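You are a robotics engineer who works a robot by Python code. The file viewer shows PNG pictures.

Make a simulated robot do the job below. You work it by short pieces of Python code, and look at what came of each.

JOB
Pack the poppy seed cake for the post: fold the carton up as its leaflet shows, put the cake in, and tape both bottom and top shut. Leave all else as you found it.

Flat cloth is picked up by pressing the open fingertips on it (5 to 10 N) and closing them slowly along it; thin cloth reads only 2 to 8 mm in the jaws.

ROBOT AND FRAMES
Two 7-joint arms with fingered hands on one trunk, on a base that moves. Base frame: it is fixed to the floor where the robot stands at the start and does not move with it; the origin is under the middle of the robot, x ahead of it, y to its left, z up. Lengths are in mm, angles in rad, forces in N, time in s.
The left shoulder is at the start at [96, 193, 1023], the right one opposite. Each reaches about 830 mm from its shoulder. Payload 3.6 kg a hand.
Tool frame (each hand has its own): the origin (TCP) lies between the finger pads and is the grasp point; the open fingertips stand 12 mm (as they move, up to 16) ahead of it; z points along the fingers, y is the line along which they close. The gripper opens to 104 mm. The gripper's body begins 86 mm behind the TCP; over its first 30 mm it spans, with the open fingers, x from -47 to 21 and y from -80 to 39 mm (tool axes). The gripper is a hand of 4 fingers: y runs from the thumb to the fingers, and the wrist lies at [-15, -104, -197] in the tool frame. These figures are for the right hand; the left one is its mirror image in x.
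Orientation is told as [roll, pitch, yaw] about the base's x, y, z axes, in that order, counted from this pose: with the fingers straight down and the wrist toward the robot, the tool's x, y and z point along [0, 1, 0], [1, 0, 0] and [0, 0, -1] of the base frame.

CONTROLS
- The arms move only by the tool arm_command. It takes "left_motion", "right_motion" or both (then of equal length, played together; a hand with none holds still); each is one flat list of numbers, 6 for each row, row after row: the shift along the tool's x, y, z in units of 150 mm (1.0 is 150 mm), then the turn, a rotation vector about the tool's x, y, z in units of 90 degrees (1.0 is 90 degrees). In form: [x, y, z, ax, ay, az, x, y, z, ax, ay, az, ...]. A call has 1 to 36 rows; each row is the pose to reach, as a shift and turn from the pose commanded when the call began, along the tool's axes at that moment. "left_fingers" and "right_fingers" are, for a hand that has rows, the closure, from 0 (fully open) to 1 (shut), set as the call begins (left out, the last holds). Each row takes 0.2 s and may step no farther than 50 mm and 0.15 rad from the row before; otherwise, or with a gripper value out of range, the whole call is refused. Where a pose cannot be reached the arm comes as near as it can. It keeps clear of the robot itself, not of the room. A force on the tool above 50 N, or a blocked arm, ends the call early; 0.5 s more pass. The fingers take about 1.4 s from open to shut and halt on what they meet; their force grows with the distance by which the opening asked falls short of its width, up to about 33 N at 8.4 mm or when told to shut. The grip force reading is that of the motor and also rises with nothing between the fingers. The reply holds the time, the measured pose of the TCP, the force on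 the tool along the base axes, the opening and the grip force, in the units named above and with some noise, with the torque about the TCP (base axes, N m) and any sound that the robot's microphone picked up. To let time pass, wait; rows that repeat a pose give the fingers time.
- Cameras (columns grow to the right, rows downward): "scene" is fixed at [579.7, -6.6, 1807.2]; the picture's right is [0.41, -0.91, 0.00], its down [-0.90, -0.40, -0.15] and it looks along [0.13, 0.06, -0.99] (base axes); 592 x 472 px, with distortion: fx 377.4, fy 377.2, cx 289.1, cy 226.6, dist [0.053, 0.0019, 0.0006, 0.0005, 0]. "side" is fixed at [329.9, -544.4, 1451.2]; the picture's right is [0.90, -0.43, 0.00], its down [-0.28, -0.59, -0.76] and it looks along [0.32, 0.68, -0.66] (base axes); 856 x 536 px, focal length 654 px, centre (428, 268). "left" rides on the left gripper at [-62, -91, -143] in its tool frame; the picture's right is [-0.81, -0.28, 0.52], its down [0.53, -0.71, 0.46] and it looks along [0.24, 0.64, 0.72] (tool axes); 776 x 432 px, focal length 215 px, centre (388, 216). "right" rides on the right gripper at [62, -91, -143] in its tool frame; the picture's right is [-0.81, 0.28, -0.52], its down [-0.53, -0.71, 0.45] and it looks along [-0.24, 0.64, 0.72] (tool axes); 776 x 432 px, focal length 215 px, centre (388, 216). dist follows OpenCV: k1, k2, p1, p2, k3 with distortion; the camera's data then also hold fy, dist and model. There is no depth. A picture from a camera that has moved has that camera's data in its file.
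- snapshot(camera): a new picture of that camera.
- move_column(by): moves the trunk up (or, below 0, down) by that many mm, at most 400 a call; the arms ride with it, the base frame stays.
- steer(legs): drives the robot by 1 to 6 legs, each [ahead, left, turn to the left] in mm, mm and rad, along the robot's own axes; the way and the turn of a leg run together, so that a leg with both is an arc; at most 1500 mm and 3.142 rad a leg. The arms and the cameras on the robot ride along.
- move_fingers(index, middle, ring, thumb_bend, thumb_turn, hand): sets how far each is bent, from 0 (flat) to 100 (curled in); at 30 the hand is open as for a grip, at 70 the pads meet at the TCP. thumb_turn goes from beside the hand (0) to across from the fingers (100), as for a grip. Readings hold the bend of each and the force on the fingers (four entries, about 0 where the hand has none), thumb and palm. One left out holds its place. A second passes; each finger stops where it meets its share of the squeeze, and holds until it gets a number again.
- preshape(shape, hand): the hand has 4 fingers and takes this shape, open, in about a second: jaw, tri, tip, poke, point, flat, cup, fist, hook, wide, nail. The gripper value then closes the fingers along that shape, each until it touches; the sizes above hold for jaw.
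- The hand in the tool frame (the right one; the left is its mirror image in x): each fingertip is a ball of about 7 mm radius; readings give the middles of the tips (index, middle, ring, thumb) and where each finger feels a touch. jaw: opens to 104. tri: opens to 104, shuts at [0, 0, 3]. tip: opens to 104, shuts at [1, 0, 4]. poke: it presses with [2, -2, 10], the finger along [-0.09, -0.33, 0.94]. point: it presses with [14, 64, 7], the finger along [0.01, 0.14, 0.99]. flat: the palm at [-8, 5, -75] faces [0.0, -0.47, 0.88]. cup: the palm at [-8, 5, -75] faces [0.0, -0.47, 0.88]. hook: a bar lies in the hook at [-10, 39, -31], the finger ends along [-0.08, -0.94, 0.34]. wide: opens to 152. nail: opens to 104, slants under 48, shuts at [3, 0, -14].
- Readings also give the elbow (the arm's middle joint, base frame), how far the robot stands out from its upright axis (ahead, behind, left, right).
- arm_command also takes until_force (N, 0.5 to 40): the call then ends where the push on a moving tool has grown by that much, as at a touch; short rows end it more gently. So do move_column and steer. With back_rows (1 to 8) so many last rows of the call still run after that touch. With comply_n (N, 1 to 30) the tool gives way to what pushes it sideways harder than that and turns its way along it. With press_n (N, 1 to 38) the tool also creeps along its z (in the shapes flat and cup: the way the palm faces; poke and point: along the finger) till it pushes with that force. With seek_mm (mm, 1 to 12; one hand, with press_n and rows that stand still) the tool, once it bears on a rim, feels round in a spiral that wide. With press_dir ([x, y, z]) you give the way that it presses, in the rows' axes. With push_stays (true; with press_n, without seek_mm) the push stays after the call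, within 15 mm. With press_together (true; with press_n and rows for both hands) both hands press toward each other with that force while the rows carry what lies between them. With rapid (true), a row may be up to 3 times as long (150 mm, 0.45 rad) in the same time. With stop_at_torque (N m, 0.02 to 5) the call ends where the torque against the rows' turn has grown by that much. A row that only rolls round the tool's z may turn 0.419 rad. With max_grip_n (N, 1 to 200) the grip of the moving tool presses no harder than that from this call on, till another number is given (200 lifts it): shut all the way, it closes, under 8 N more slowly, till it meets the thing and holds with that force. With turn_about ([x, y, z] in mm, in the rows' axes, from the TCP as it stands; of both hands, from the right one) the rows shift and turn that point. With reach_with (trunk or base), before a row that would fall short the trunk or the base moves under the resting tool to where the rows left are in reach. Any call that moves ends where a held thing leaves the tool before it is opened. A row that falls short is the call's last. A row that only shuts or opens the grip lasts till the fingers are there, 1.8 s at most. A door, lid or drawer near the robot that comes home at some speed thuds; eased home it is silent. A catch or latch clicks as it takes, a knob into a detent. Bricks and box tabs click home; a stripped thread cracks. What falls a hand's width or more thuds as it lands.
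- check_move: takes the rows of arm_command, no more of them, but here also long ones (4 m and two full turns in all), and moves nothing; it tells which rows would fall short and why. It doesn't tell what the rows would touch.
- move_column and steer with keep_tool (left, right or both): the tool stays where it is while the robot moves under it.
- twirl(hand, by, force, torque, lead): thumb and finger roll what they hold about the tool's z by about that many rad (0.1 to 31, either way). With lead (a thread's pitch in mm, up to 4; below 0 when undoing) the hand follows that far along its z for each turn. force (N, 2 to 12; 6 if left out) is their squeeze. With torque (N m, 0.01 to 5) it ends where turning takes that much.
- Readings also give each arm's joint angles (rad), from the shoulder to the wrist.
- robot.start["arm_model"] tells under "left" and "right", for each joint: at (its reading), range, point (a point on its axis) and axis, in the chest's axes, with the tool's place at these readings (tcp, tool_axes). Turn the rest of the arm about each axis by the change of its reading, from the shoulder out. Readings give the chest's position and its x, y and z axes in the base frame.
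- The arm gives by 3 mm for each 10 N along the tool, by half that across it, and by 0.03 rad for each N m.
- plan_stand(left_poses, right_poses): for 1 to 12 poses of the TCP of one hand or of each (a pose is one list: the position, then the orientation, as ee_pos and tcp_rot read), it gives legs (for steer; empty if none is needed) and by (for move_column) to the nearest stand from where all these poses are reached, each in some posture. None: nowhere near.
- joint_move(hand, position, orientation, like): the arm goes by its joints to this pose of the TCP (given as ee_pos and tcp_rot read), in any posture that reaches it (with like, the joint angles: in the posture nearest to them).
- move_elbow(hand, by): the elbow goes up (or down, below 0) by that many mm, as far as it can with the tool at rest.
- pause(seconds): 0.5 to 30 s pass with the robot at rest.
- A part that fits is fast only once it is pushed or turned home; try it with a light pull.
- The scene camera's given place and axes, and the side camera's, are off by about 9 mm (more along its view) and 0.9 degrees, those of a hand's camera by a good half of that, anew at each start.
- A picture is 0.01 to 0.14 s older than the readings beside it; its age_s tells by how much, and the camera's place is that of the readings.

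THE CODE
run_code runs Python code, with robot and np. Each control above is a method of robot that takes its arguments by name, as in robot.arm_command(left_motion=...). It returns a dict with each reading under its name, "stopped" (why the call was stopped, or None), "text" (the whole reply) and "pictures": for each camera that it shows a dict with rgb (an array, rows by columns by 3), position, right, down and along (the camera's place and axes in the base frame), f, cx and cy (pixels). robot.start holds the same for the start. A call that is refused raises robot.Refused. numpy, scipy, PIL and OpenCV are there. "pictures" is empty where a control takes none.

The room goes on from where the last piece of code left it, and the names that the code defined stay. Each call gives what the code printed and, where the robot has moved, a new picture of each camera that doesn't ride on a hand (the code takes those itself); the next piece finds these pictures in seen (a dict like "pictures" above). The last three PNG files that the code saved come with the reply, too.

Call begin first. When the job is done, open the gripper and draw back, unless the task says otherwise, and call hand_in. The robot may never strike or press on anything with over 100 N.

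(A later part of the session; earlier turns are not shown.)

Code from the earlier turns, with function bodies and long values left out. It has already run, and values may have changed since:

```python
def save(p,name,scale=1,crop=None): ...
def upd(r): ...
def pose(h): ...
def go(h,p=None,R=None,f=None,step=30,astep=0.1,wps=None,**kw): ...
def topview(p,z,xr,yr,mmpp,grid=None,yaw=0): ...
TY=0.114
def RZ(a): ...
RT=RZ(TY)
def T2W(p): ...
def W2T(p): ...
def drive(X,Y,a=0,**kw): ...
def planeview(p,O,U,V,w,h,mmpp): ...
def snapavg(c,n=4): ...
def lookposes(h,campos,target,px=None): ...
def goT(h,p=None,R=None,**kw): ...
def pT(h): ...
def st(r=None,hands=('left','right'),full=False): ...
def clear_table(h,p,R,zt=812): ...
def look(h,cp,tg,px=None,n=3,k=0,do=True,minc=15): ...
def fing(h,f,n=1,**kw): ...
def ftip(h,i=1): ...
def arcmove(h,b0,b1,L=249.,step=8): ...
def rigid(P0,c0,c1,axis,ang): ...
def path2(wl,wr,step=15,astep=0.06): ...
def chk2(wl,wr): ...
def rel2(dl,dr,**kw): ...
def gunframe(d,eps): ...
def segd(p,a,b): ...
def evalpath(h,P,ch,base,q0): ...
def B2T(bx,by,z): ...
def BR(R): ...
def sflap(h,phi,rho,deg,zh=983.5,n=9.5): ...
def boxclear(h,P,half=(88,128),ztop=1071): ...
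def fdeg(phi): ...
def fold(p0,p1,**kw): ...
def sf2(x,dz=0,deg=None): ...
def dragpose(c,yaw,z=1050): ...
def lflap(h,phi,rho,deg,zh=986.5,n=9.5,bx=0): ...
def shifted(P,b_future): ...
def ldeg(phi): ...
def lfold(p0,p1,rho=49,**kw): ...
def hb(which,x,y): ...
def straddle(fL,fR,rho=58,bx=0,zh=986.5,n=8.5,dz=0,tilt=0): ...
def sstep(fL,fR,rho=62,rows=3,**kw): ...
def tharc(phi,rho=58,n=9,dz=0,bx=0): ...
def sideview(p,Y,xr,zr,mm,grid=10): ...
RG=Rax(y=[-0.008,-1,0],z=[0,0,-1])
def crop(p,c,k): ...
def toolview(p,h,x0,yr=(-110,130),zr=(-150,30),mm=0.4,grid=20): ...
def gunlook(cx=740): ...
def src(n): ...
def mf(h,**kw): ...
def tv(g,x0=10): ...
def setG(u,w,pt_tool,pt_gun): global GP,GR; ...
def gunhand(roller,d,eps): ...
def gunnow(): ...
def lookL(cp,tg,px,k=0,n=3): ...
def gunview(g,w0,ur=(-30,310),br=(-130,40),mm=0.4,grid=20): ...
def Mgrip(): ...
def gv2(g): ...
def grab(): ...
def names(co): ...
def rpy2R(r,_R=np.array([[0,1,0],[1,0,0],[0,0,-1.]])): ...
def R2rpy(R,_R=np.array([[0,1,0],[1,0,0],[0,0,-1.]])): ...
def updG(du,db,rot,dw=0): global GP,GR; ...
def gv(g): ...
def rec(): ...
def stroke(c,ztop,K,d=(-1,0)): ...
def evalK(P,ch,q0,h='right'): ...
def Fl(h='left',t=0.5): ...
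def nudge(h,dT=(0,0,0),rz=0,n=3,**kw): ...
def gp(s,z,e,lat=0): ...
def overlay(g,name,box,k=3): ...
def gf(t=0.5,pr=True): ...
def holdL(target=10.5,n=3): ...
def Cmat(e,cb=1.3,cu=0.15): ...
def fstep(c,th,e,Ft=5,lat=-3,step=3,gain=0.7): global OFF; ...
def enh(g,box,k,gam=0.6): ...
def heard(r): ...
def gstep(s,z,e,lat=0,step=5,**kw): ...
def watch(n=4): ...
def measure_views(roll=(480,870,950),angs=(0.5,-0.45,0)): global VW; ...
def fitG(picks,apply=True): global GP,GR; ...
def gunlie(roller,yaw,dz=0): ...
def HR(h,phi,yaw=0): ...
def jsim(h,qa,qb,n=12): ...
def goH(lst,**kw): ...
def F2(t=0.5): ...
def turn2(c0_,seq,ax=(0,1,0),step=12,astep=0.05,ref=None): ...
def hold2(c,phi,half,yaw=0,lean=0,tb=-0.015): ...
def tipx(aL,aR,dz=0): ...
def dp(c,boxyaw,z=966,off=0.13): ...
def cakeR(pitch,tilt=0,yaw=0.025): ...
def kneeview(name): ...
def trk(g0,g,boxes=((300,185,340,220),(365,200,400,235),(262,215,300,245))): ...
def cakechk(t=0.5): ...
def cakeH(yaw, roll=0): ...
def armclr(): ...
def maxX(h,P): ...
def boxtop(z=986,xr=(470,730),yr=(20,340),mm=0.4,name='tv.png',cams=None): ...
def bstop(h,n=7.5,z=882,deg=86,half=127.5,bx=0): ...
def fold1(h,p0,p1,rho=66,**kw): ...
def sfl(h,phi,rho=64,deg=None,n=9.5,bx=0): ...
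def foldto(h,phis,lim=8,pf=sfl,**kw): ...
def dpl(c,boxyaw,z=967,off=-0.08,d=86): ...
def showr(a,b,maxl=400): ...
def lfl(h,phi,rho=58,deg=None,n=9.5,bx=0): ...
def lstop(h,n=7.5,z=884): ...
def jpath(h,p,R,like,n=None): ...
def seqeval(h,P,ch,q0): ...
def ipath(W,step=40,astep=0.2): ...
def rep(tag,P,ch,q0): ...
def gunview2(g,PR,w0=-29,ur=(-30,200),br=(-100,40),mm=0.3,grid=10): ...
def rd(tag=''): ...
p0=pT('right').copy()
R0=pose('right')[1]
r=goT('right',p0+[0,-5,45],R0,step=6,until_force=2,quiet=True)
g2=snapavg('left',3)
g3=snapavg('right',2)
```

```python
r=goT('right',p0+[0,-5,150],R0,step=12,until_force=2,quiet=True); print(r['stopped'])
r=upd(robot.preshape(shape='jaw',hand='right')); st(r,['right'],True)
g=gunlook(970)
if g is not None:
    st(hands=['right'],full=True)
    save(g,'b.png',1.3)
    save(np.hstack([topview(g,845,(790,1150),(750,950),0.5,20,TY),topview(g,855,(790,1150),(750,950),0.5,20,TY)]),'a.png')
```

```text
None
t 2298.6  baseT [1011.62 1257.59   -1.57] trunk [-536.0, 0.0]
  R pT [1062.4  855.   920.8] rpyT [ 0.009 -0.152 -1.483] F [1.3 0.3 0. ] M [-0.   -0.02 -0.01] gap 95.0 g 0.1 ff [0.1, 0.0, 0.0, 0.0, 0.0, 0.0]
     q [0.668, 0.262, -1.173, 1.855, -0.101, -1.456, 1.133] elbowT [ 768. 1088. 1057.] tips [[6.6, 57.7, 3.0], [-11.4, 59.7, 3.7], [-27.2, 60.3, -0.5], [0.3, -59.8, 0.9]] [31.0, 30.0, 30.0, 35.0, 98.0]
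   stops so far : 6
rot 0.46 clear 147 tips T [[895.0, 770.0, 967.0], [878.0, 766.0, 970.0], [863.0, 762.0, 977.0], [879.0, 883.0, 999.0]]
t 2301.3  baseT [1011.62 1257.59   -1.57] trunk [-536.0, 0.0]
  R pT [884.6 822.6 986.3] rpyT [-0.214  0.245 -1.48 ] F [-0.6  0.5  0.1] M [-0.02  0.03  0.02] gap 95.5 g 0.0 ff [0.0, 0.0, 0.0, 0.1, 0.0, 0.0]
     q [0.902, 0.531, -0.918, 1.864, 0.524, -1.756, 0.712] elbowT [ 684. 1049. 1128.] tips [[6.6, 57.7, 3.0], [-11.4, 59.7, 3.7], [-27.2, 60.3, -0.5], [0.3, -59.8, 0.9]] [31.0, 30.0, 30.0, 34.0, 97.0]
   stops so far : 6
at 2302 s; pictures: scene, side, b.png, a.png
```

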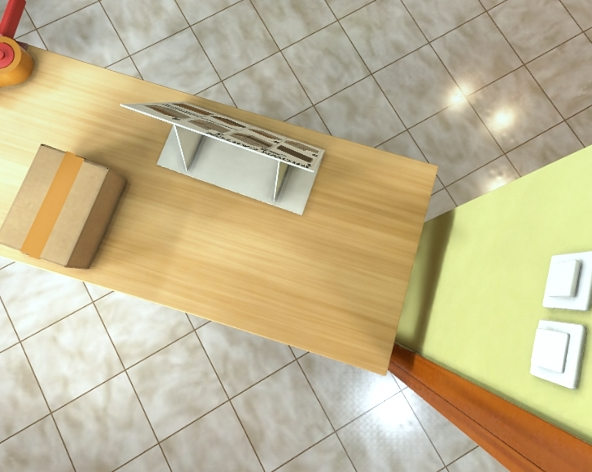

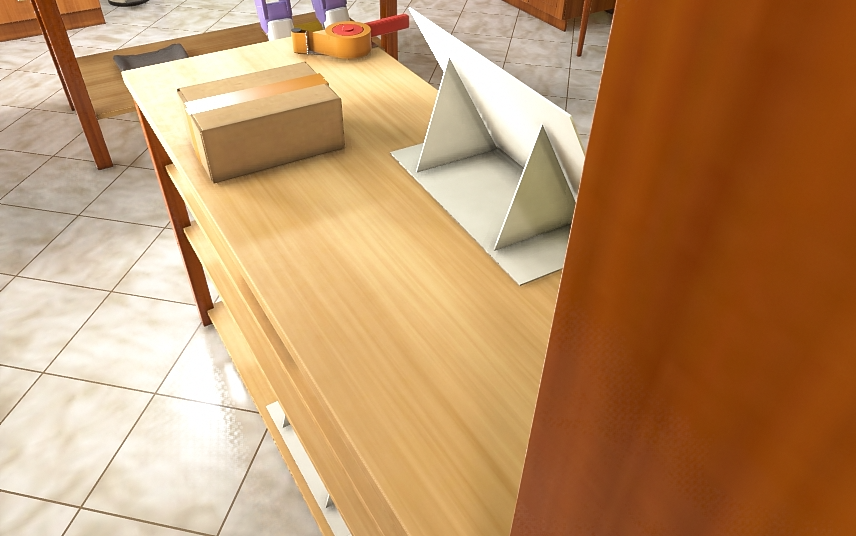

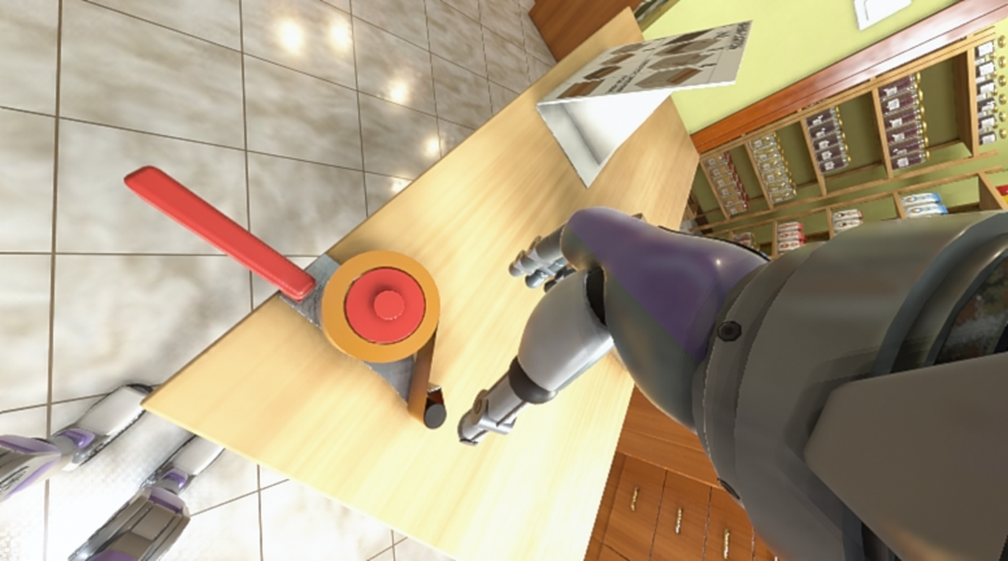

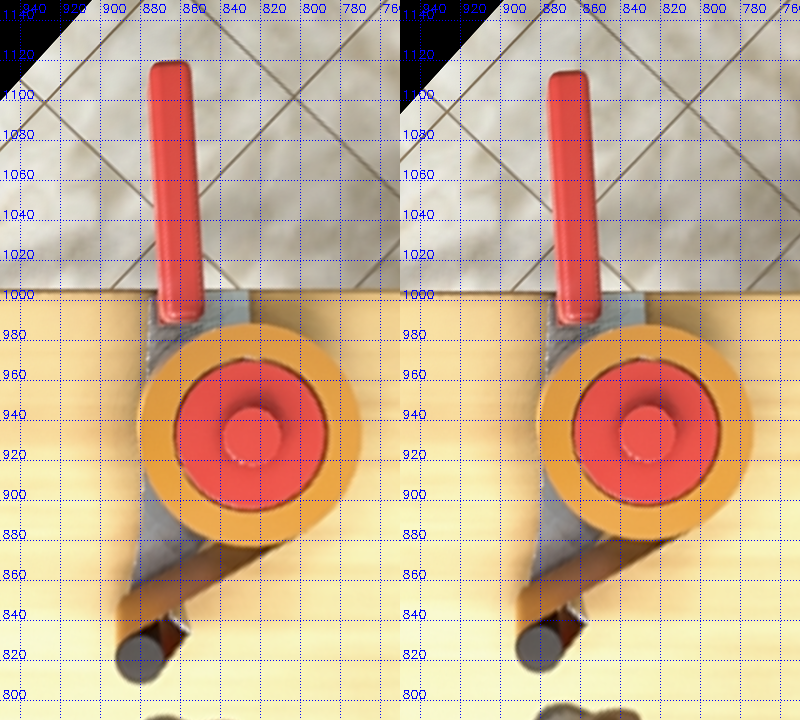

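```python
RGa=RZ(0.043+0.08)@RG
print(np.round(R2rpy(RT.T@RGa),3))
goT('right',[1035,861.5,920],RGa,f=0.35,step=25,quiet=True); st(hands=['right'],full=True)
r=goT('right',[1035,861.5,828],RGa,step=8,until_force=3); 
g3=snapavg('right',2); save(g3,'b.png',1.3)
g2=snapavg('left',3); save(g2,'c.png',3,(440,0,776,260))
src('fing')
```

```text
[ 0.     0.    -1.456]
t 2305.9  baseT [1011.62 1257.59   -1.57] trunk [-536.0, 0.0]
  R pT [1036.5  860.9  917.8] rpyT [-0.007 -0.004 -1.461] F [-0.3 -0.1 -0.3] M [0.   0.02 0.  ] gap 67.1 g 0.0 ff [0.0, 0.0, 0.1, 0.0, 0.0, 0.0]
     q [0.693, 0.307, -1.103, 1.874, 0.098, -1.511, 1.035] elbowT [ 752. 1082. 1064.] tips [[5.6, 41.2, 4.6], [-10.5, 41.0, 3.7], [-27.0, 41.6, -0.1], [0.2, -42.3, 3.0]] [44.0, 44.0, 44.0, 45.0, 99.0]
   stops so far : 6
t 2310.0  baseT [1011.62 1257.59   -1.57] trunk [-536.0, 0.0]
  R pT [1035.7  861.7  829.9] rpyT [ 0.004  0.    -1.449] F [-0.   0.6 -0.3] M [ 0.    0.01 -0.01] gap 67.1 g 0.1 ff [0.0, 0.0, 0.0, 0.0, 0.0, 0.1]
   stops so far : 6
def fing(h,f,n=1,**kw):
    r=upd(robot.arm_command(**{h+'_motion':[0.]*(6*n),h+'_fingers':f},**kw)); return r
at 2310 s; pictures: scene, side, b.png, c.png
```

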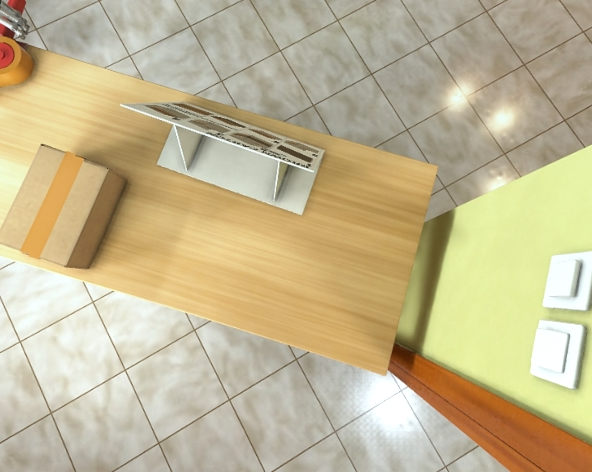

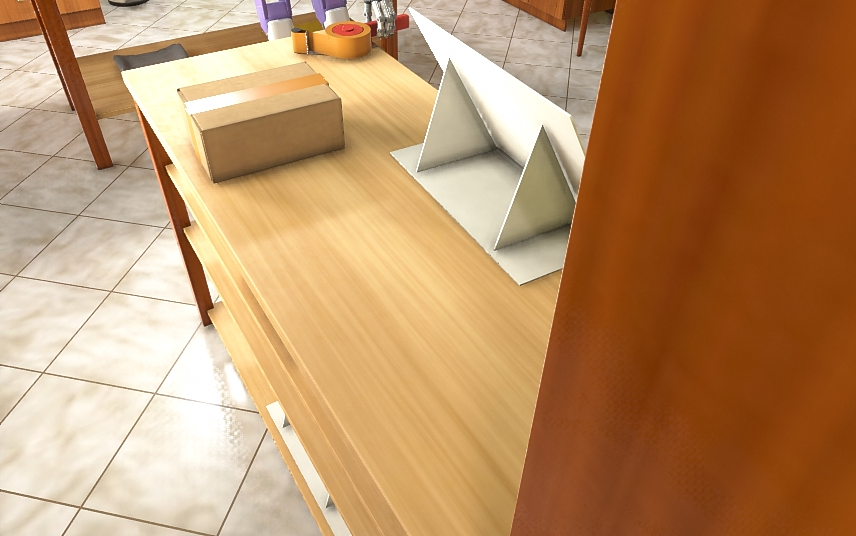

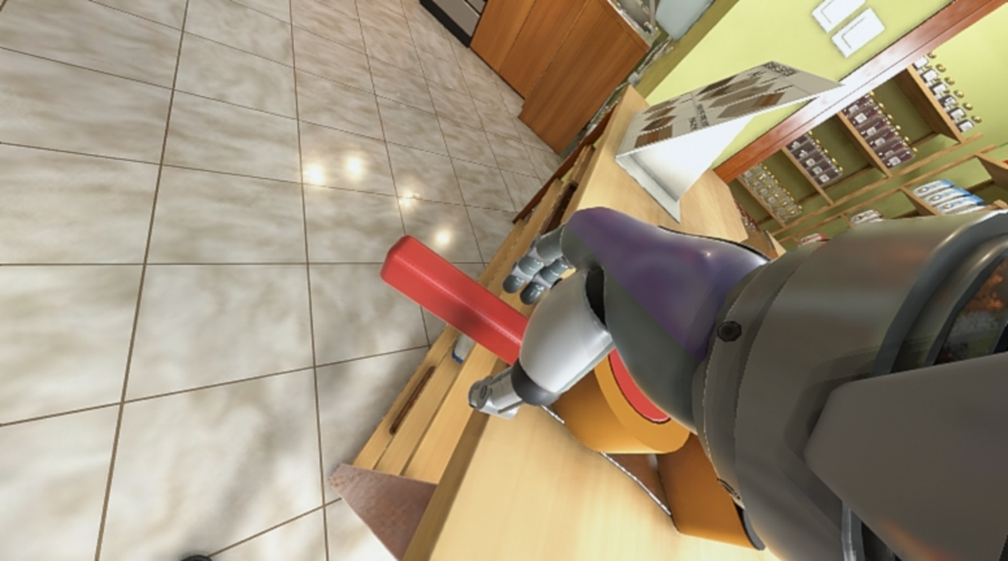

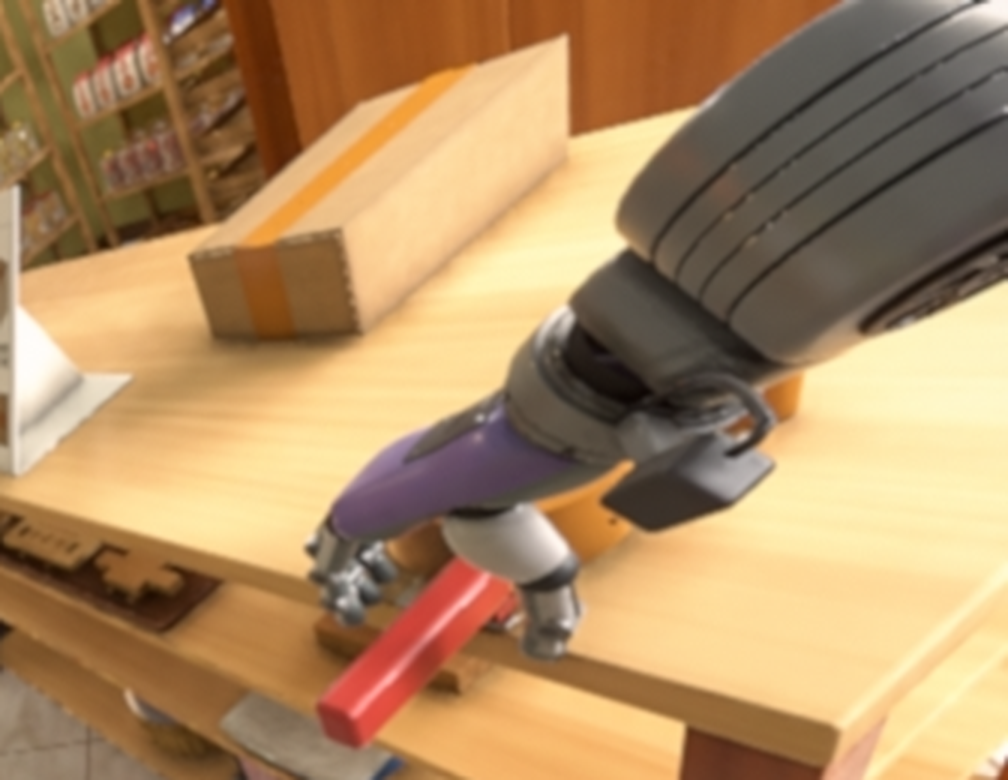

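```python
r=fing('right',0.65,3); r=fing('right',1.0,8,max_grip_n=25); st(r,['right'],True)
pA=pT('right').copy(); RA=pose('right')[1]
ok=15<r['right_finger_gap']<30
if ok:
    r=goT('right',[pA[0]-30,pA[1],829.5],RA,step=8,until_force=8); 
    if not r['stopped']:
        r=goT('right',[808.5,858.5,829.5],RZ(-0.04)@RA,step=10,until_force=8)
    rd('home')
g3=snapavg('right',2); save(g3,'b.png',1.3)
```

```text
t 2314.5  baseT [1011.62 1257.59   -1.57] trunk [-536.0, 0.0]
  R pT [1035.9  861.5  829.7] rpyT [ 0.006 -0.001 -1.447] F [ 0.1 -0.2  0.2] M [-0.01 -0.06  0.05] gap 14.7 g 24.5 ff [14.7, 4.8, 3.7, 0.0, 22.9, 0.0]
     q [0.609, 0.302, -1.162, 1.648, 0.007, -1.241, 1.084] elbowT [ 757. 1103. 1047.] tips [[4.9, 14.4, 4.2], [-11.0, 14.0, 3.3], [-27.2, 13.5, 0.9], [-0.7, -16.1, 3.4]] [64.0, 65.0, 66.0, 63.0, 100.0]
   right_touch : [[5.3, 11.1, 4.0], [-11.0, 9.1, 3.3], [-27.9, 8.6, 0.7], [-0.2, -11.5, 2.8]]
   stops so far : 6
at 2315 s; pictures: scene, side, b.png
```

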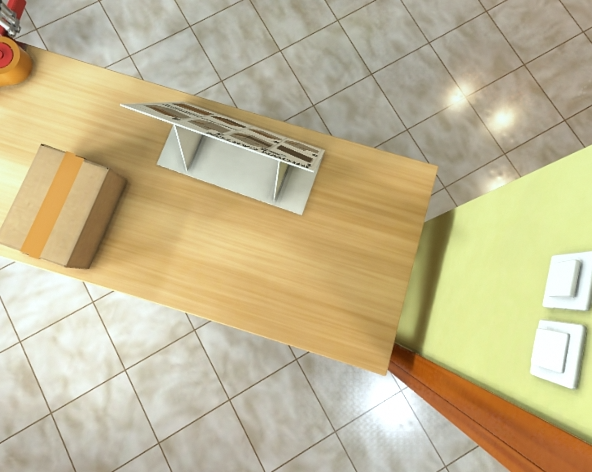

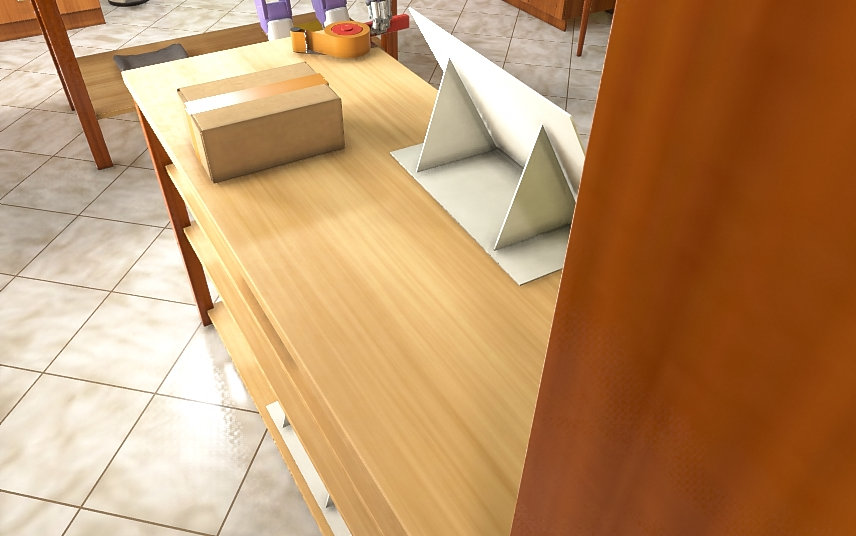

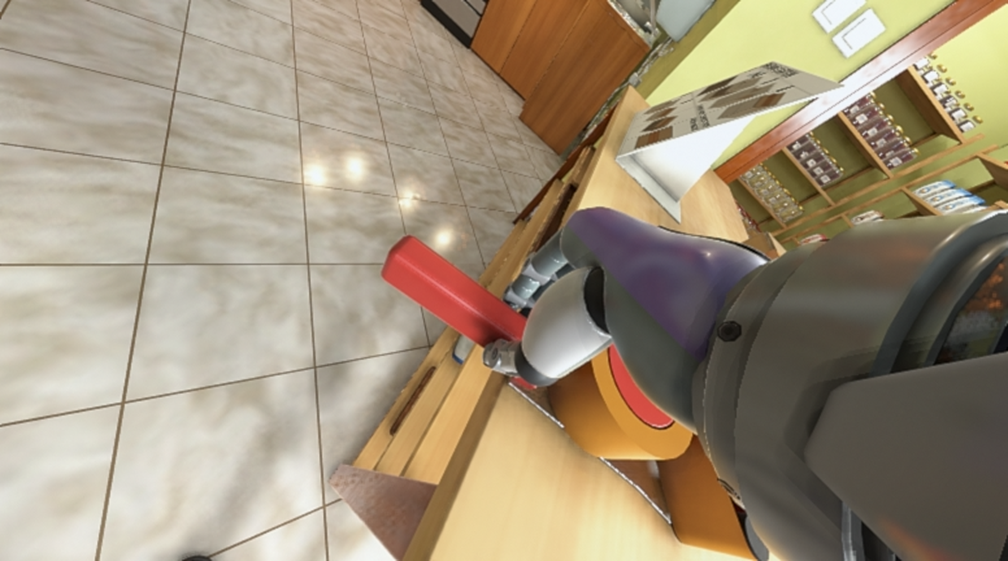

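```python
r=goT('right',[pA[0]-30,pA[1],829.5],RA,step=8,until_force=8); 
if not r['stopped']:
    r=goT('right',[808.5,859,829.5],RZ(-0.02)@RA,step=10,until_force=8)
rd('home')
g3=snapavg('right',2); save(g3,'b.png',1.3)
```

```text
t 2316.2  baseT [1011.62 1257.59   -1.57] trunk [-536.0, 0.0]
  R pT [1004.8  861.5  829.9] rpyT [ 0.007 -0.001 -1.45 ] F [ 0.2  0.1 -0.2] M [-0.03 -0.07 -0.02] gap 14.6 g 25.3 ff [14.6, 4.6, 4.1, 0.0, 23.8, 0.0]
   right_touch : [[6.6, 11.4, 3.7], [-9.8, 8.9, 2.5], [-27.3, 8.8, 0.9], [0.4, -12.6, 2.3]]
   stops so far : 6
t 2324.4  baseT [1011.62 1257.59   -1.57] trunk [-536.0, 0.0]
  R pT [808.  859.6 829.2] rpyT [ 0.006 -0.001 -1.463] F [ 1.3 -0.2  0. ] M [0.   0.03 0.02] gap 14.0 g 25.5 ff [17.3, 4.9, 2.1, 0.0, 24.5, 0.0]
   right_touch : [[5.9, 10.5, 3.9], [-9.8, 10.3, 4.2], [-25.9, 8.0, -0.6], [1.2, -10.4, 2.7]]
   stops so far : 6
home [808.  859.6 829.3] F [ 0.9 -0.4  0.2] M [ 0.01  0.02 -0.04] [16.8, 4.3, 2.0, 0.0, 23.1, 0.1]
at 2325 s; pictures: scene, side, b.png
```

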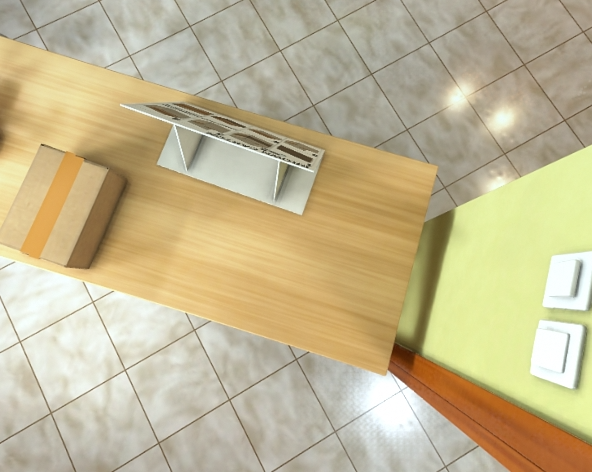

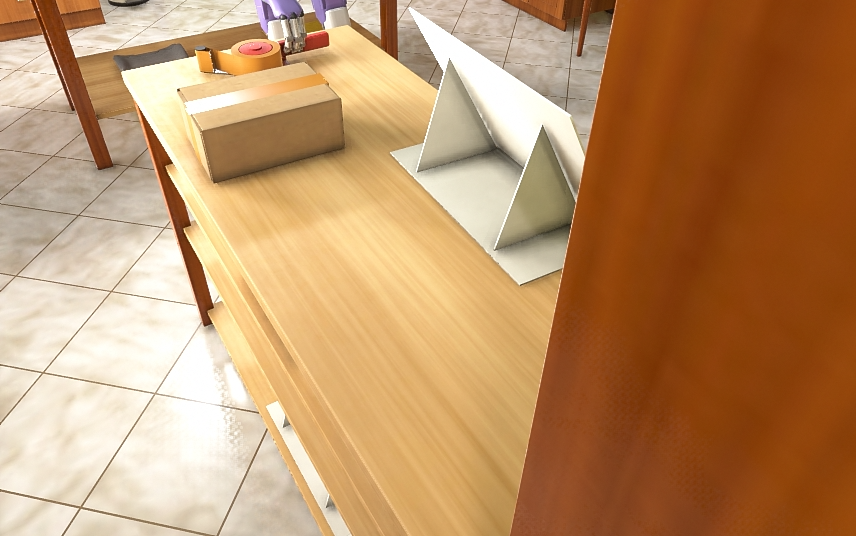

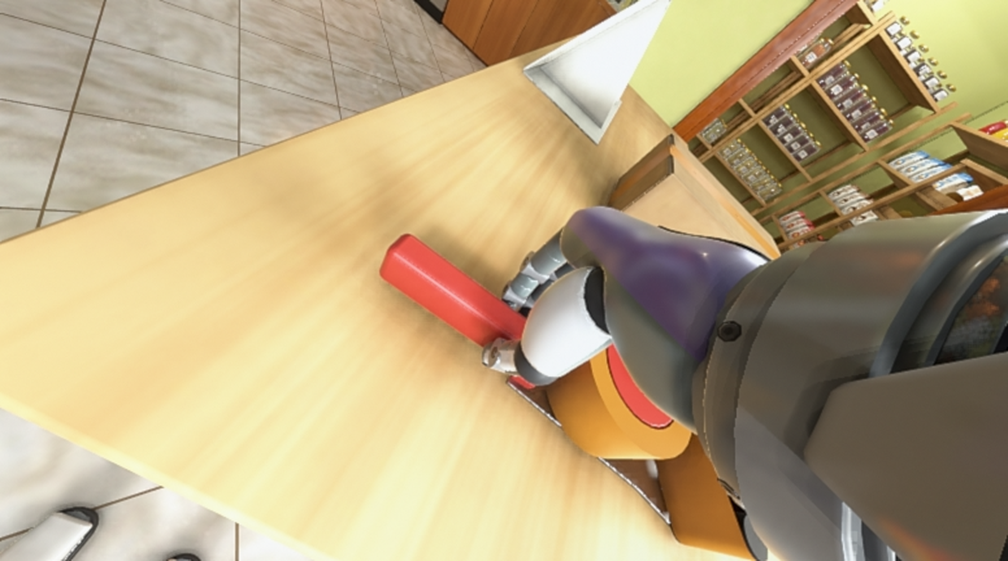

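```python
r=fing('right',0.6,4); r=fing('right',0.35,3,max_grip_n=200); st(r,['right'])
r=goT('right',[808.5,859,960],pose('right')[1],step=10,until_force=3)
g=gunlook(740)
if g is not None:
    save(np.hstack([topview(g,845,(560,920),(750,950),0.5,20,TY),topview(g,855,(560,920),(750,950),0.5,20,TY)]),'a.png')
s0=robot.start['pictures']['side']['rgb']; s1=snapavg('side',3)['rgb']
save(np.vstack([np.array(s0)[0:200,100:620],s1[0:200,100:620]]),'b.png',2.2)
s0=robot.start['pictures']['scene']['rgb']; s1=snapavg('scene',3)['rgb']
save(np.hstack([np.array(s0),s1]),'c.png',1.2)
```

```text
t 2328.2  baseT [1011.62 1257.59   -1.57] trunk [-536.0, 0.0]
  R pT [807.9 859.7 829.2] rpyT [ 0.004 -0.004 -1.463] F [ 0.  -0.1 -0.1] M [-0.03  0.01  0.01] gap 68.5 g 0.1 ff [0.0, 0.0, 0.0, 0.0, 0.1, 0.0]
   stops so far : 6
t 2333.9  baseT [1011.62 1257.59   -1.57] trunk [-536.0, 0.0]
  R pT [807.6 857.9 960.9] rpyT [ 0.004 -0.004 -1.463] F [0.2 0.8 0. ] M [-0.03 -0.02  0.01] gap 68.5 g 0.1 ff [0.1, 0.1, 0.1, 0.0, 0.1, 0.1]
   stops so far : 6
rot 0.33 clear 150 tips T [[663.0, 787.0, 970.0], [646.0, 784.0, 974.0], [631.0, 781.0, 980.0], [650.0, 866.0, 993.0]]
at 2336 s; pictures: scene, side, a.png, b.png, c.png
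```

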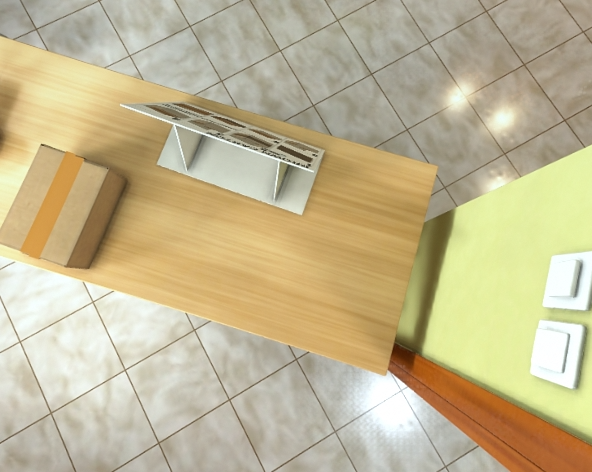

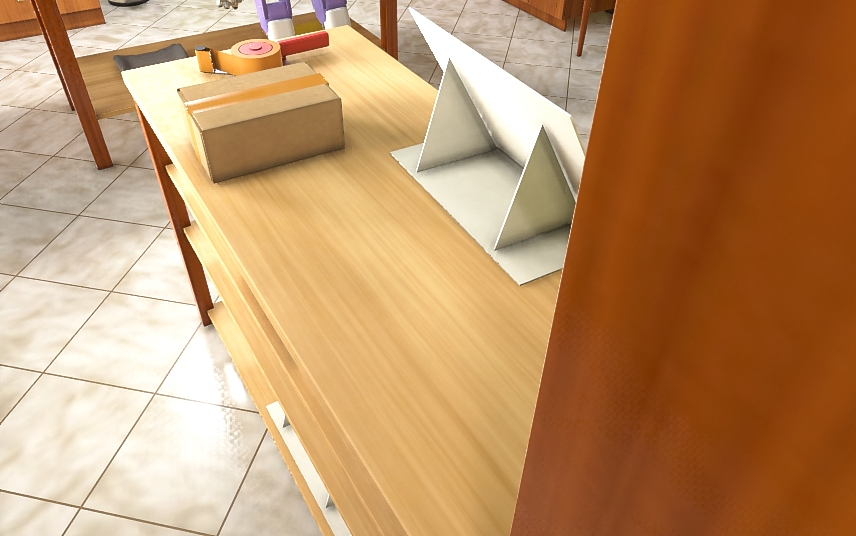

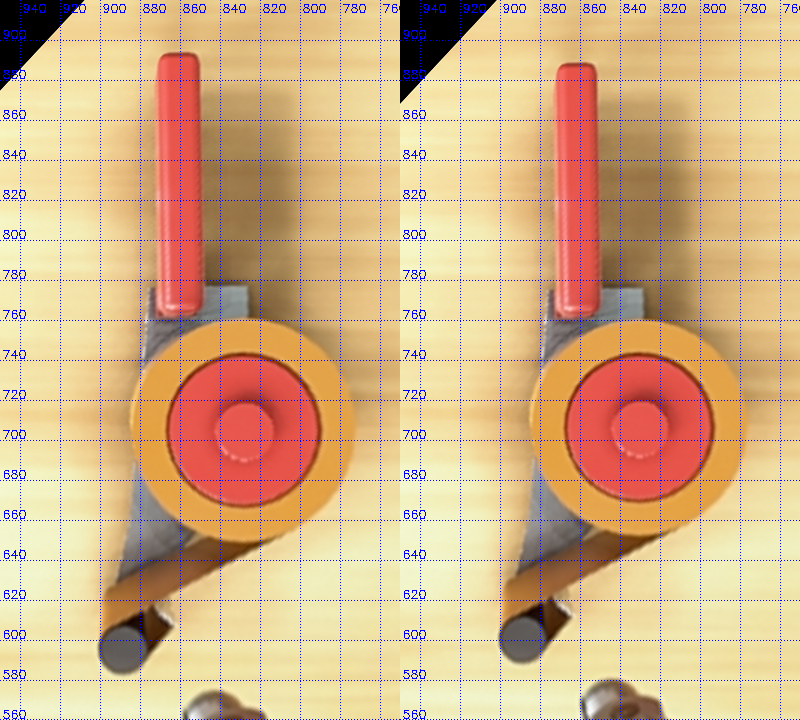

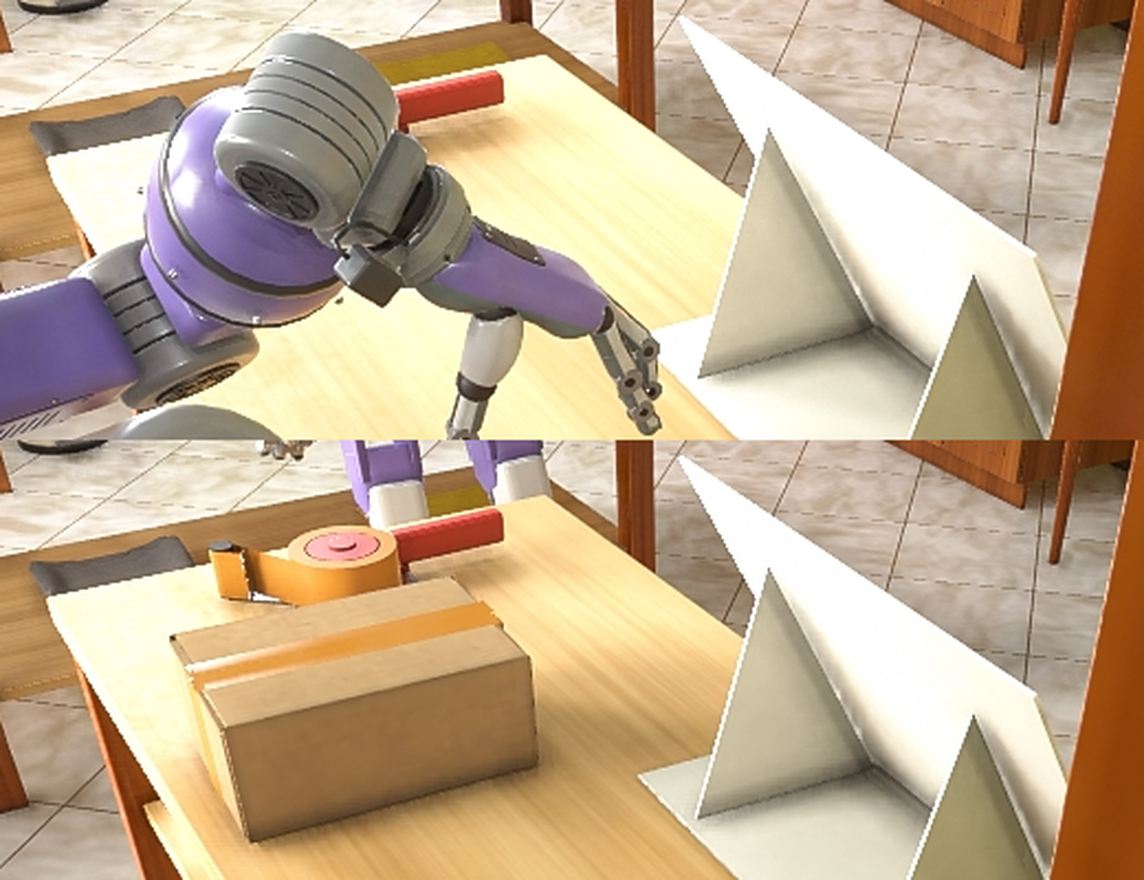

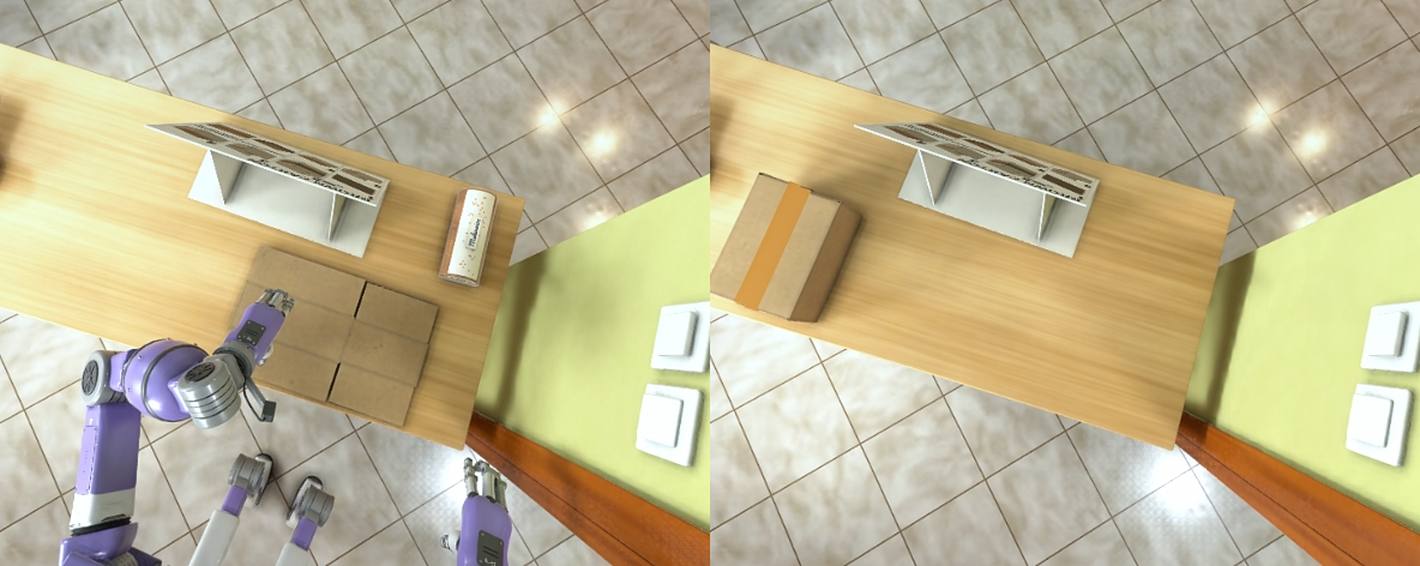

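```python
goT('right',[800,830,1010],None,quiet=True)
for cp in ([960,720,1000],[960,680,1020],[940,760,980]):
    o=lookposes('right',T2W(cp),T2W([720,520,860]),(230,170))
    for x in o[:3]: print(cp,round(x[0],2),W2T(x[1]).round(),np.round(R2rpy(RT.T@x[2]),2),x[3].round(2),round(clear_table('right',x[1],x[2])))
```

```text
[960, 720, 1000] 1.19 [ 791.  667. 1036.] [-1.15 -0.43 -1.76] [ 1.23  0.12 -1.55  0.86 -0.21 -1.77  0.92] 164
[960, 720, 1000] 1.19 [ 786.  681. 1026.] [-1.02 -0.51 -1.88] [ 1.2   0.15 -1.5   0.91 -0.23 -1.83  1.05] 164
[960, 720, 1000] 1.2 [ 798.  653. 1044.] [-1.26 -0.34 -1.66] [ 1.26  0.09 -1.6   0.8  -0.19 -1.7   0.8 ] 164
[960, 680, 1020] 1.14 [ 786.  639. 1045.] [-1.12 -0.34 -1.85] [ 1.31 -0.18 -1.52  0.19 -0.1  -1.46  0.87] 184
[960, 680, 1020] 1.15 [ 782.  654. 1035.] [-1.01 -0.42 -1.97] [ 1.29 -0.05 -1.47  0.46 -0.12 -1.64  0.99] 184
[960, 680, 1020] 1.18 [ 780.  668. 1024.] [-0.88 -0.48 -2.1 ] [ 1.26  0.   -1.42  0.58 -0.13 -1.74  1.12] 183
[940, 760, 980] 1.21 [ 772.  703. 1013.] [-1.02 -0.59 -1.76] [ 1.11  0.32 -1.5   1.2  -0.38 -1.87  1.1 ] 144
[940, 760, 980] 1.22 [ 779.  691. 1024.] [-1.16 -0.51 -1.64] [ 1.15  0.3  -1.56  1.17 -0.36 -1.82  0.97] 144
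[940, 760, 980] 1.22 [ 766.  715. 1000.] [-0.87 -0.66 -1.9 ] [ 1.06  0.33 -1.45  1.22 -0.39 -1.9   1.22] 144
at 2338 s; pictures: scene, side
```

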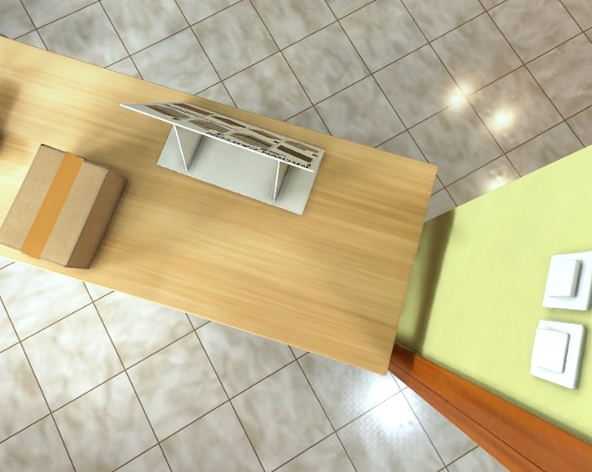

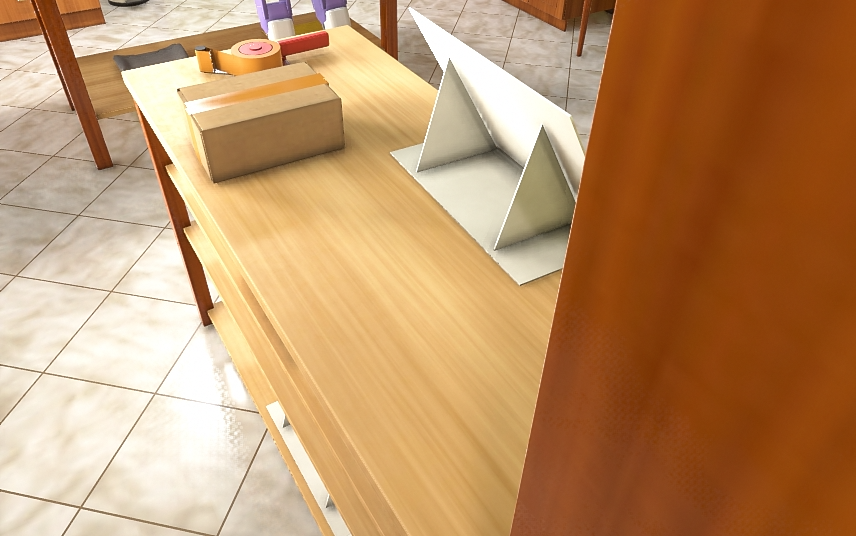

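```python
g=look('right',[960,720,1000],[720,520,860],px=(230,170),minc=100)
if g is not None:
    st(hands=['right'])
    save(g,'a.png',2.5,(60,40,420,300))
    O=T2W([721,410,930]); im=planeview(g,O,RT@np.array([0,1,0.]),np.array([0,0,-1.]),220,150,0.3); save(im,'b.png')
goT('left',[1340,720,1060],None,step=25,until_force=5)
g2=snapavg('left',4); save(g2,'c.png',4,(380,0,680,200))
```

```text
rot 1.19 clear 164 tips T [[783.0, 628.0, 1047.0], [777.0, 635.0, 1062.0], [775.0, 643.0, 1076.0], [796.0, 705.0, 1017.0]]
t 2340.5  baseT [1011.62 1257.59   -1.57] trunk [-536.0, 0.0]
  R pT [ 793.3  668.  1037.5] rpyT [-1.149 -0.434 -1.763] F [ 0.7 -0.1  0.3] M [ 0.01 -0.01  0.  ] gap 68.5 g 0.1 ff [0.1, 0.0, 0.0, 0.0, 0.0, 0.1]
   stops so far : 6
t 2350.3  baseT [1011.62 1257.59   -1.57] trunk [-536.0, 0.0]
  L pT [1339.6  720.  1062.3] rpyT [-0.001 -0.302 -1.871] F [-0.7 -0.4 -0.2] M [0.03 0.05 0.01] gap 102.0 g 0.0 ff [0.0, 0.2, 0.0, 0.0, 0.0, 0.0]
   stops so far : 6
at 2350 s; pictures: scene, side, a.png, b.png, c.png
```

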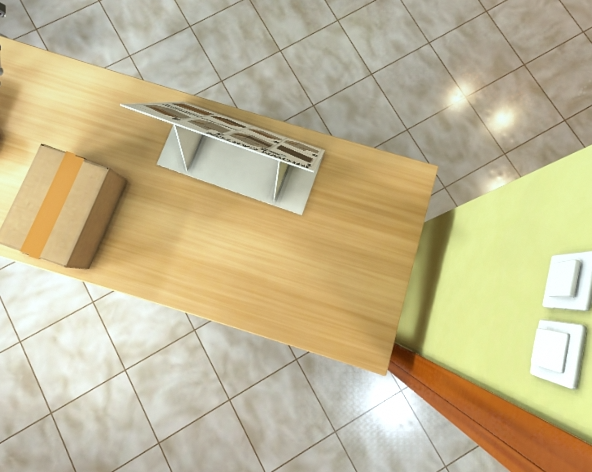

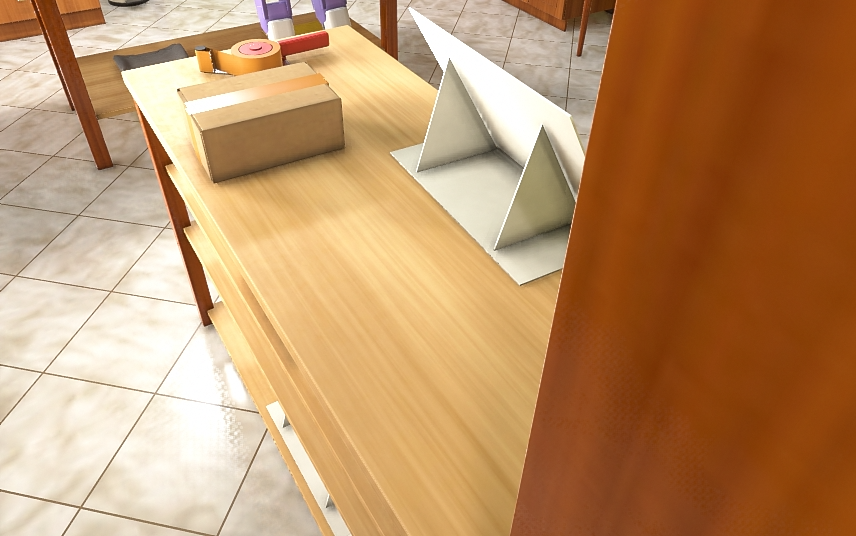

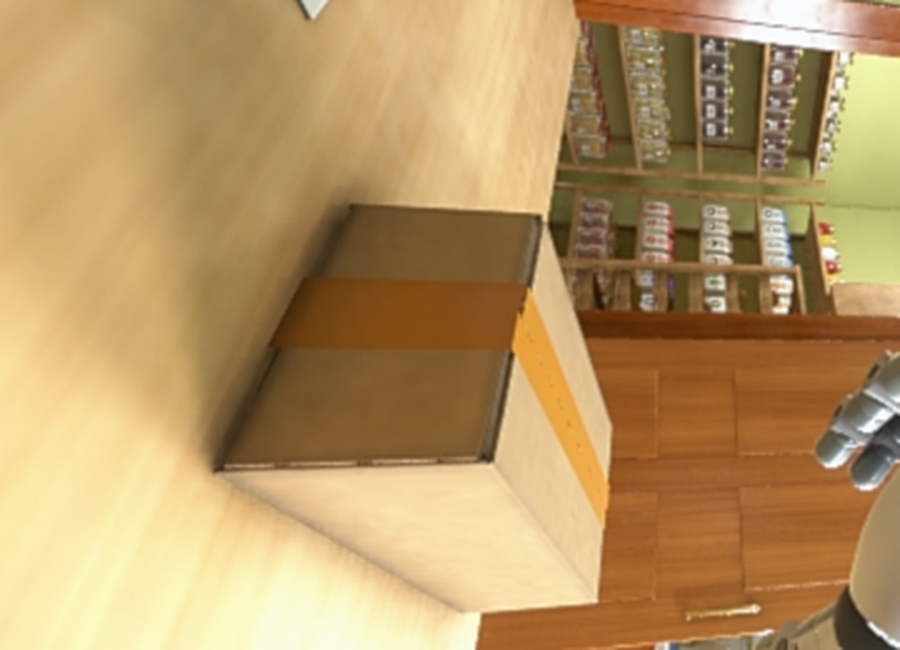

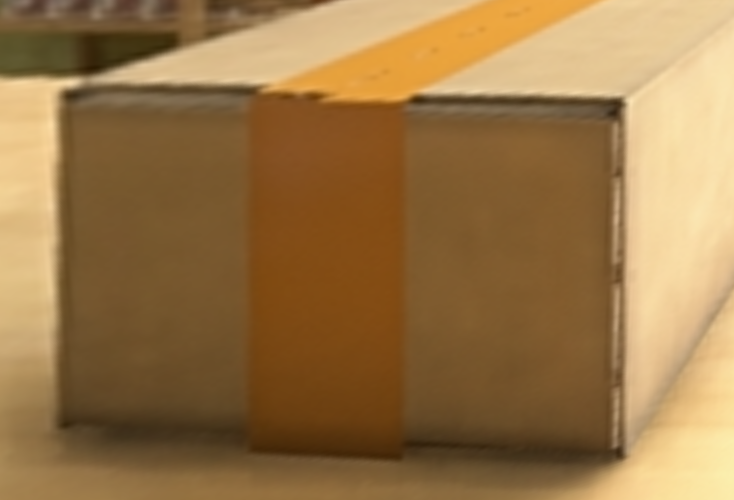

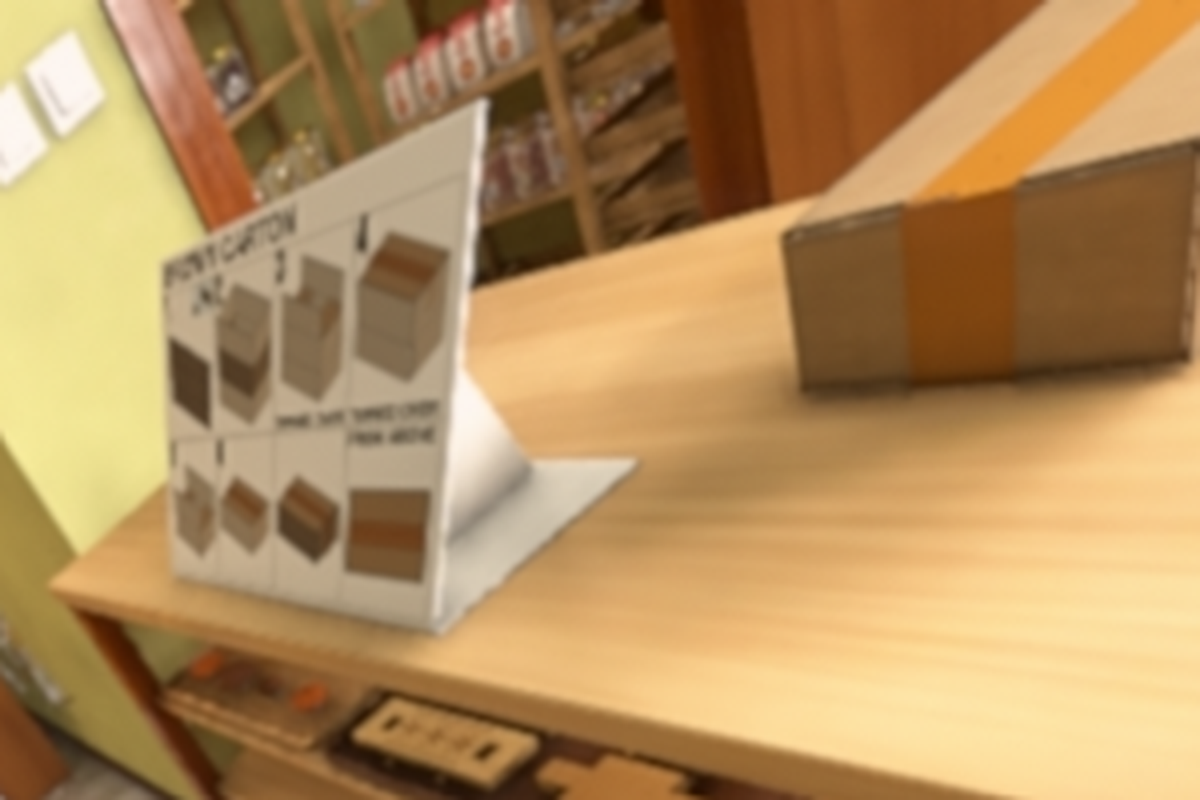

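```python
RN=RT@rpy2R([0,-0.3,-np.pi/2+0.2])
go2_ok=True
goT('right',[800,900,1060],RN,f=0.0,step=25,quiet=True)
goT('left',[1290,920,1070],None,f=0.0,step=25,quiet=True)
r=drive(1012,1390,-np.pi/2)
upd(robot.pause(seconds=5)); st(full=True)
gs=snapavg('scene',3); gd=snapavg('side',3)
save(np.hstack([topview(gs,905,(450,760),(400,640),0.5,None,TY),topview(gd,905,(450,760),(400,640),0.5,None,TY)]),'a.png')
save(snapavg('left',2),'b.png',1.3)
```

```text
drive None [1015.972 1389.65    -1.575]
t 2362.8  baseT [1015.99 1389.85   -1.58] trunk [-536.0, 0.0]
  L pT [1292.3 1050.3 1069.4] rpyT [-0.001 -0.302 -1.874] F [-0.1 -0.1  0. ] M [0. 0. 0.] gap 102.0 g 0.1 ff [0.1, 0.0, 0.1, 0.0, 0.0, 0.0]
     q [0.0, 0.342, 0.527, 2.457, 0.866, -1.529, -0.232] elbowT [1324. 1403. 1023.] tips [[-6.4, 58.6, 2.4], [11.3, 58.9, 4.3], [27.0, 58.6, -0.1], [-0.4, -59.6, 1.9]] [30.0, 30.0, 30.0, 30.0, 97.0]
  R pT [ 795.  1022.9 1058.8] rpyT [-0.036 -0.295 -1.38 ] F [ 0.1 -0.  -0. ] M [-0.03  0.02  0.02] gap 97.1 g 0.0 ff [0.0, 0.1, 0.0, 0.0, 0.0, 0.0]
     q [0.916, 1.419, -1.19, 2.513, 0.29, -0.99, 1.248] elbowT [ 519. 1333. 1270.] tips [[5.5, 56.9, 2.8], [-10.7, 59.0, 3.8], [-27.3, 58.6, 0.0], [-0.8, -59.6, 0.5]] [31.0, 30.0, 30.0, 34.0, 97.0]
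   stops so far : 6
at 2364 s; pictures: scene, side, a.png, b.png
```

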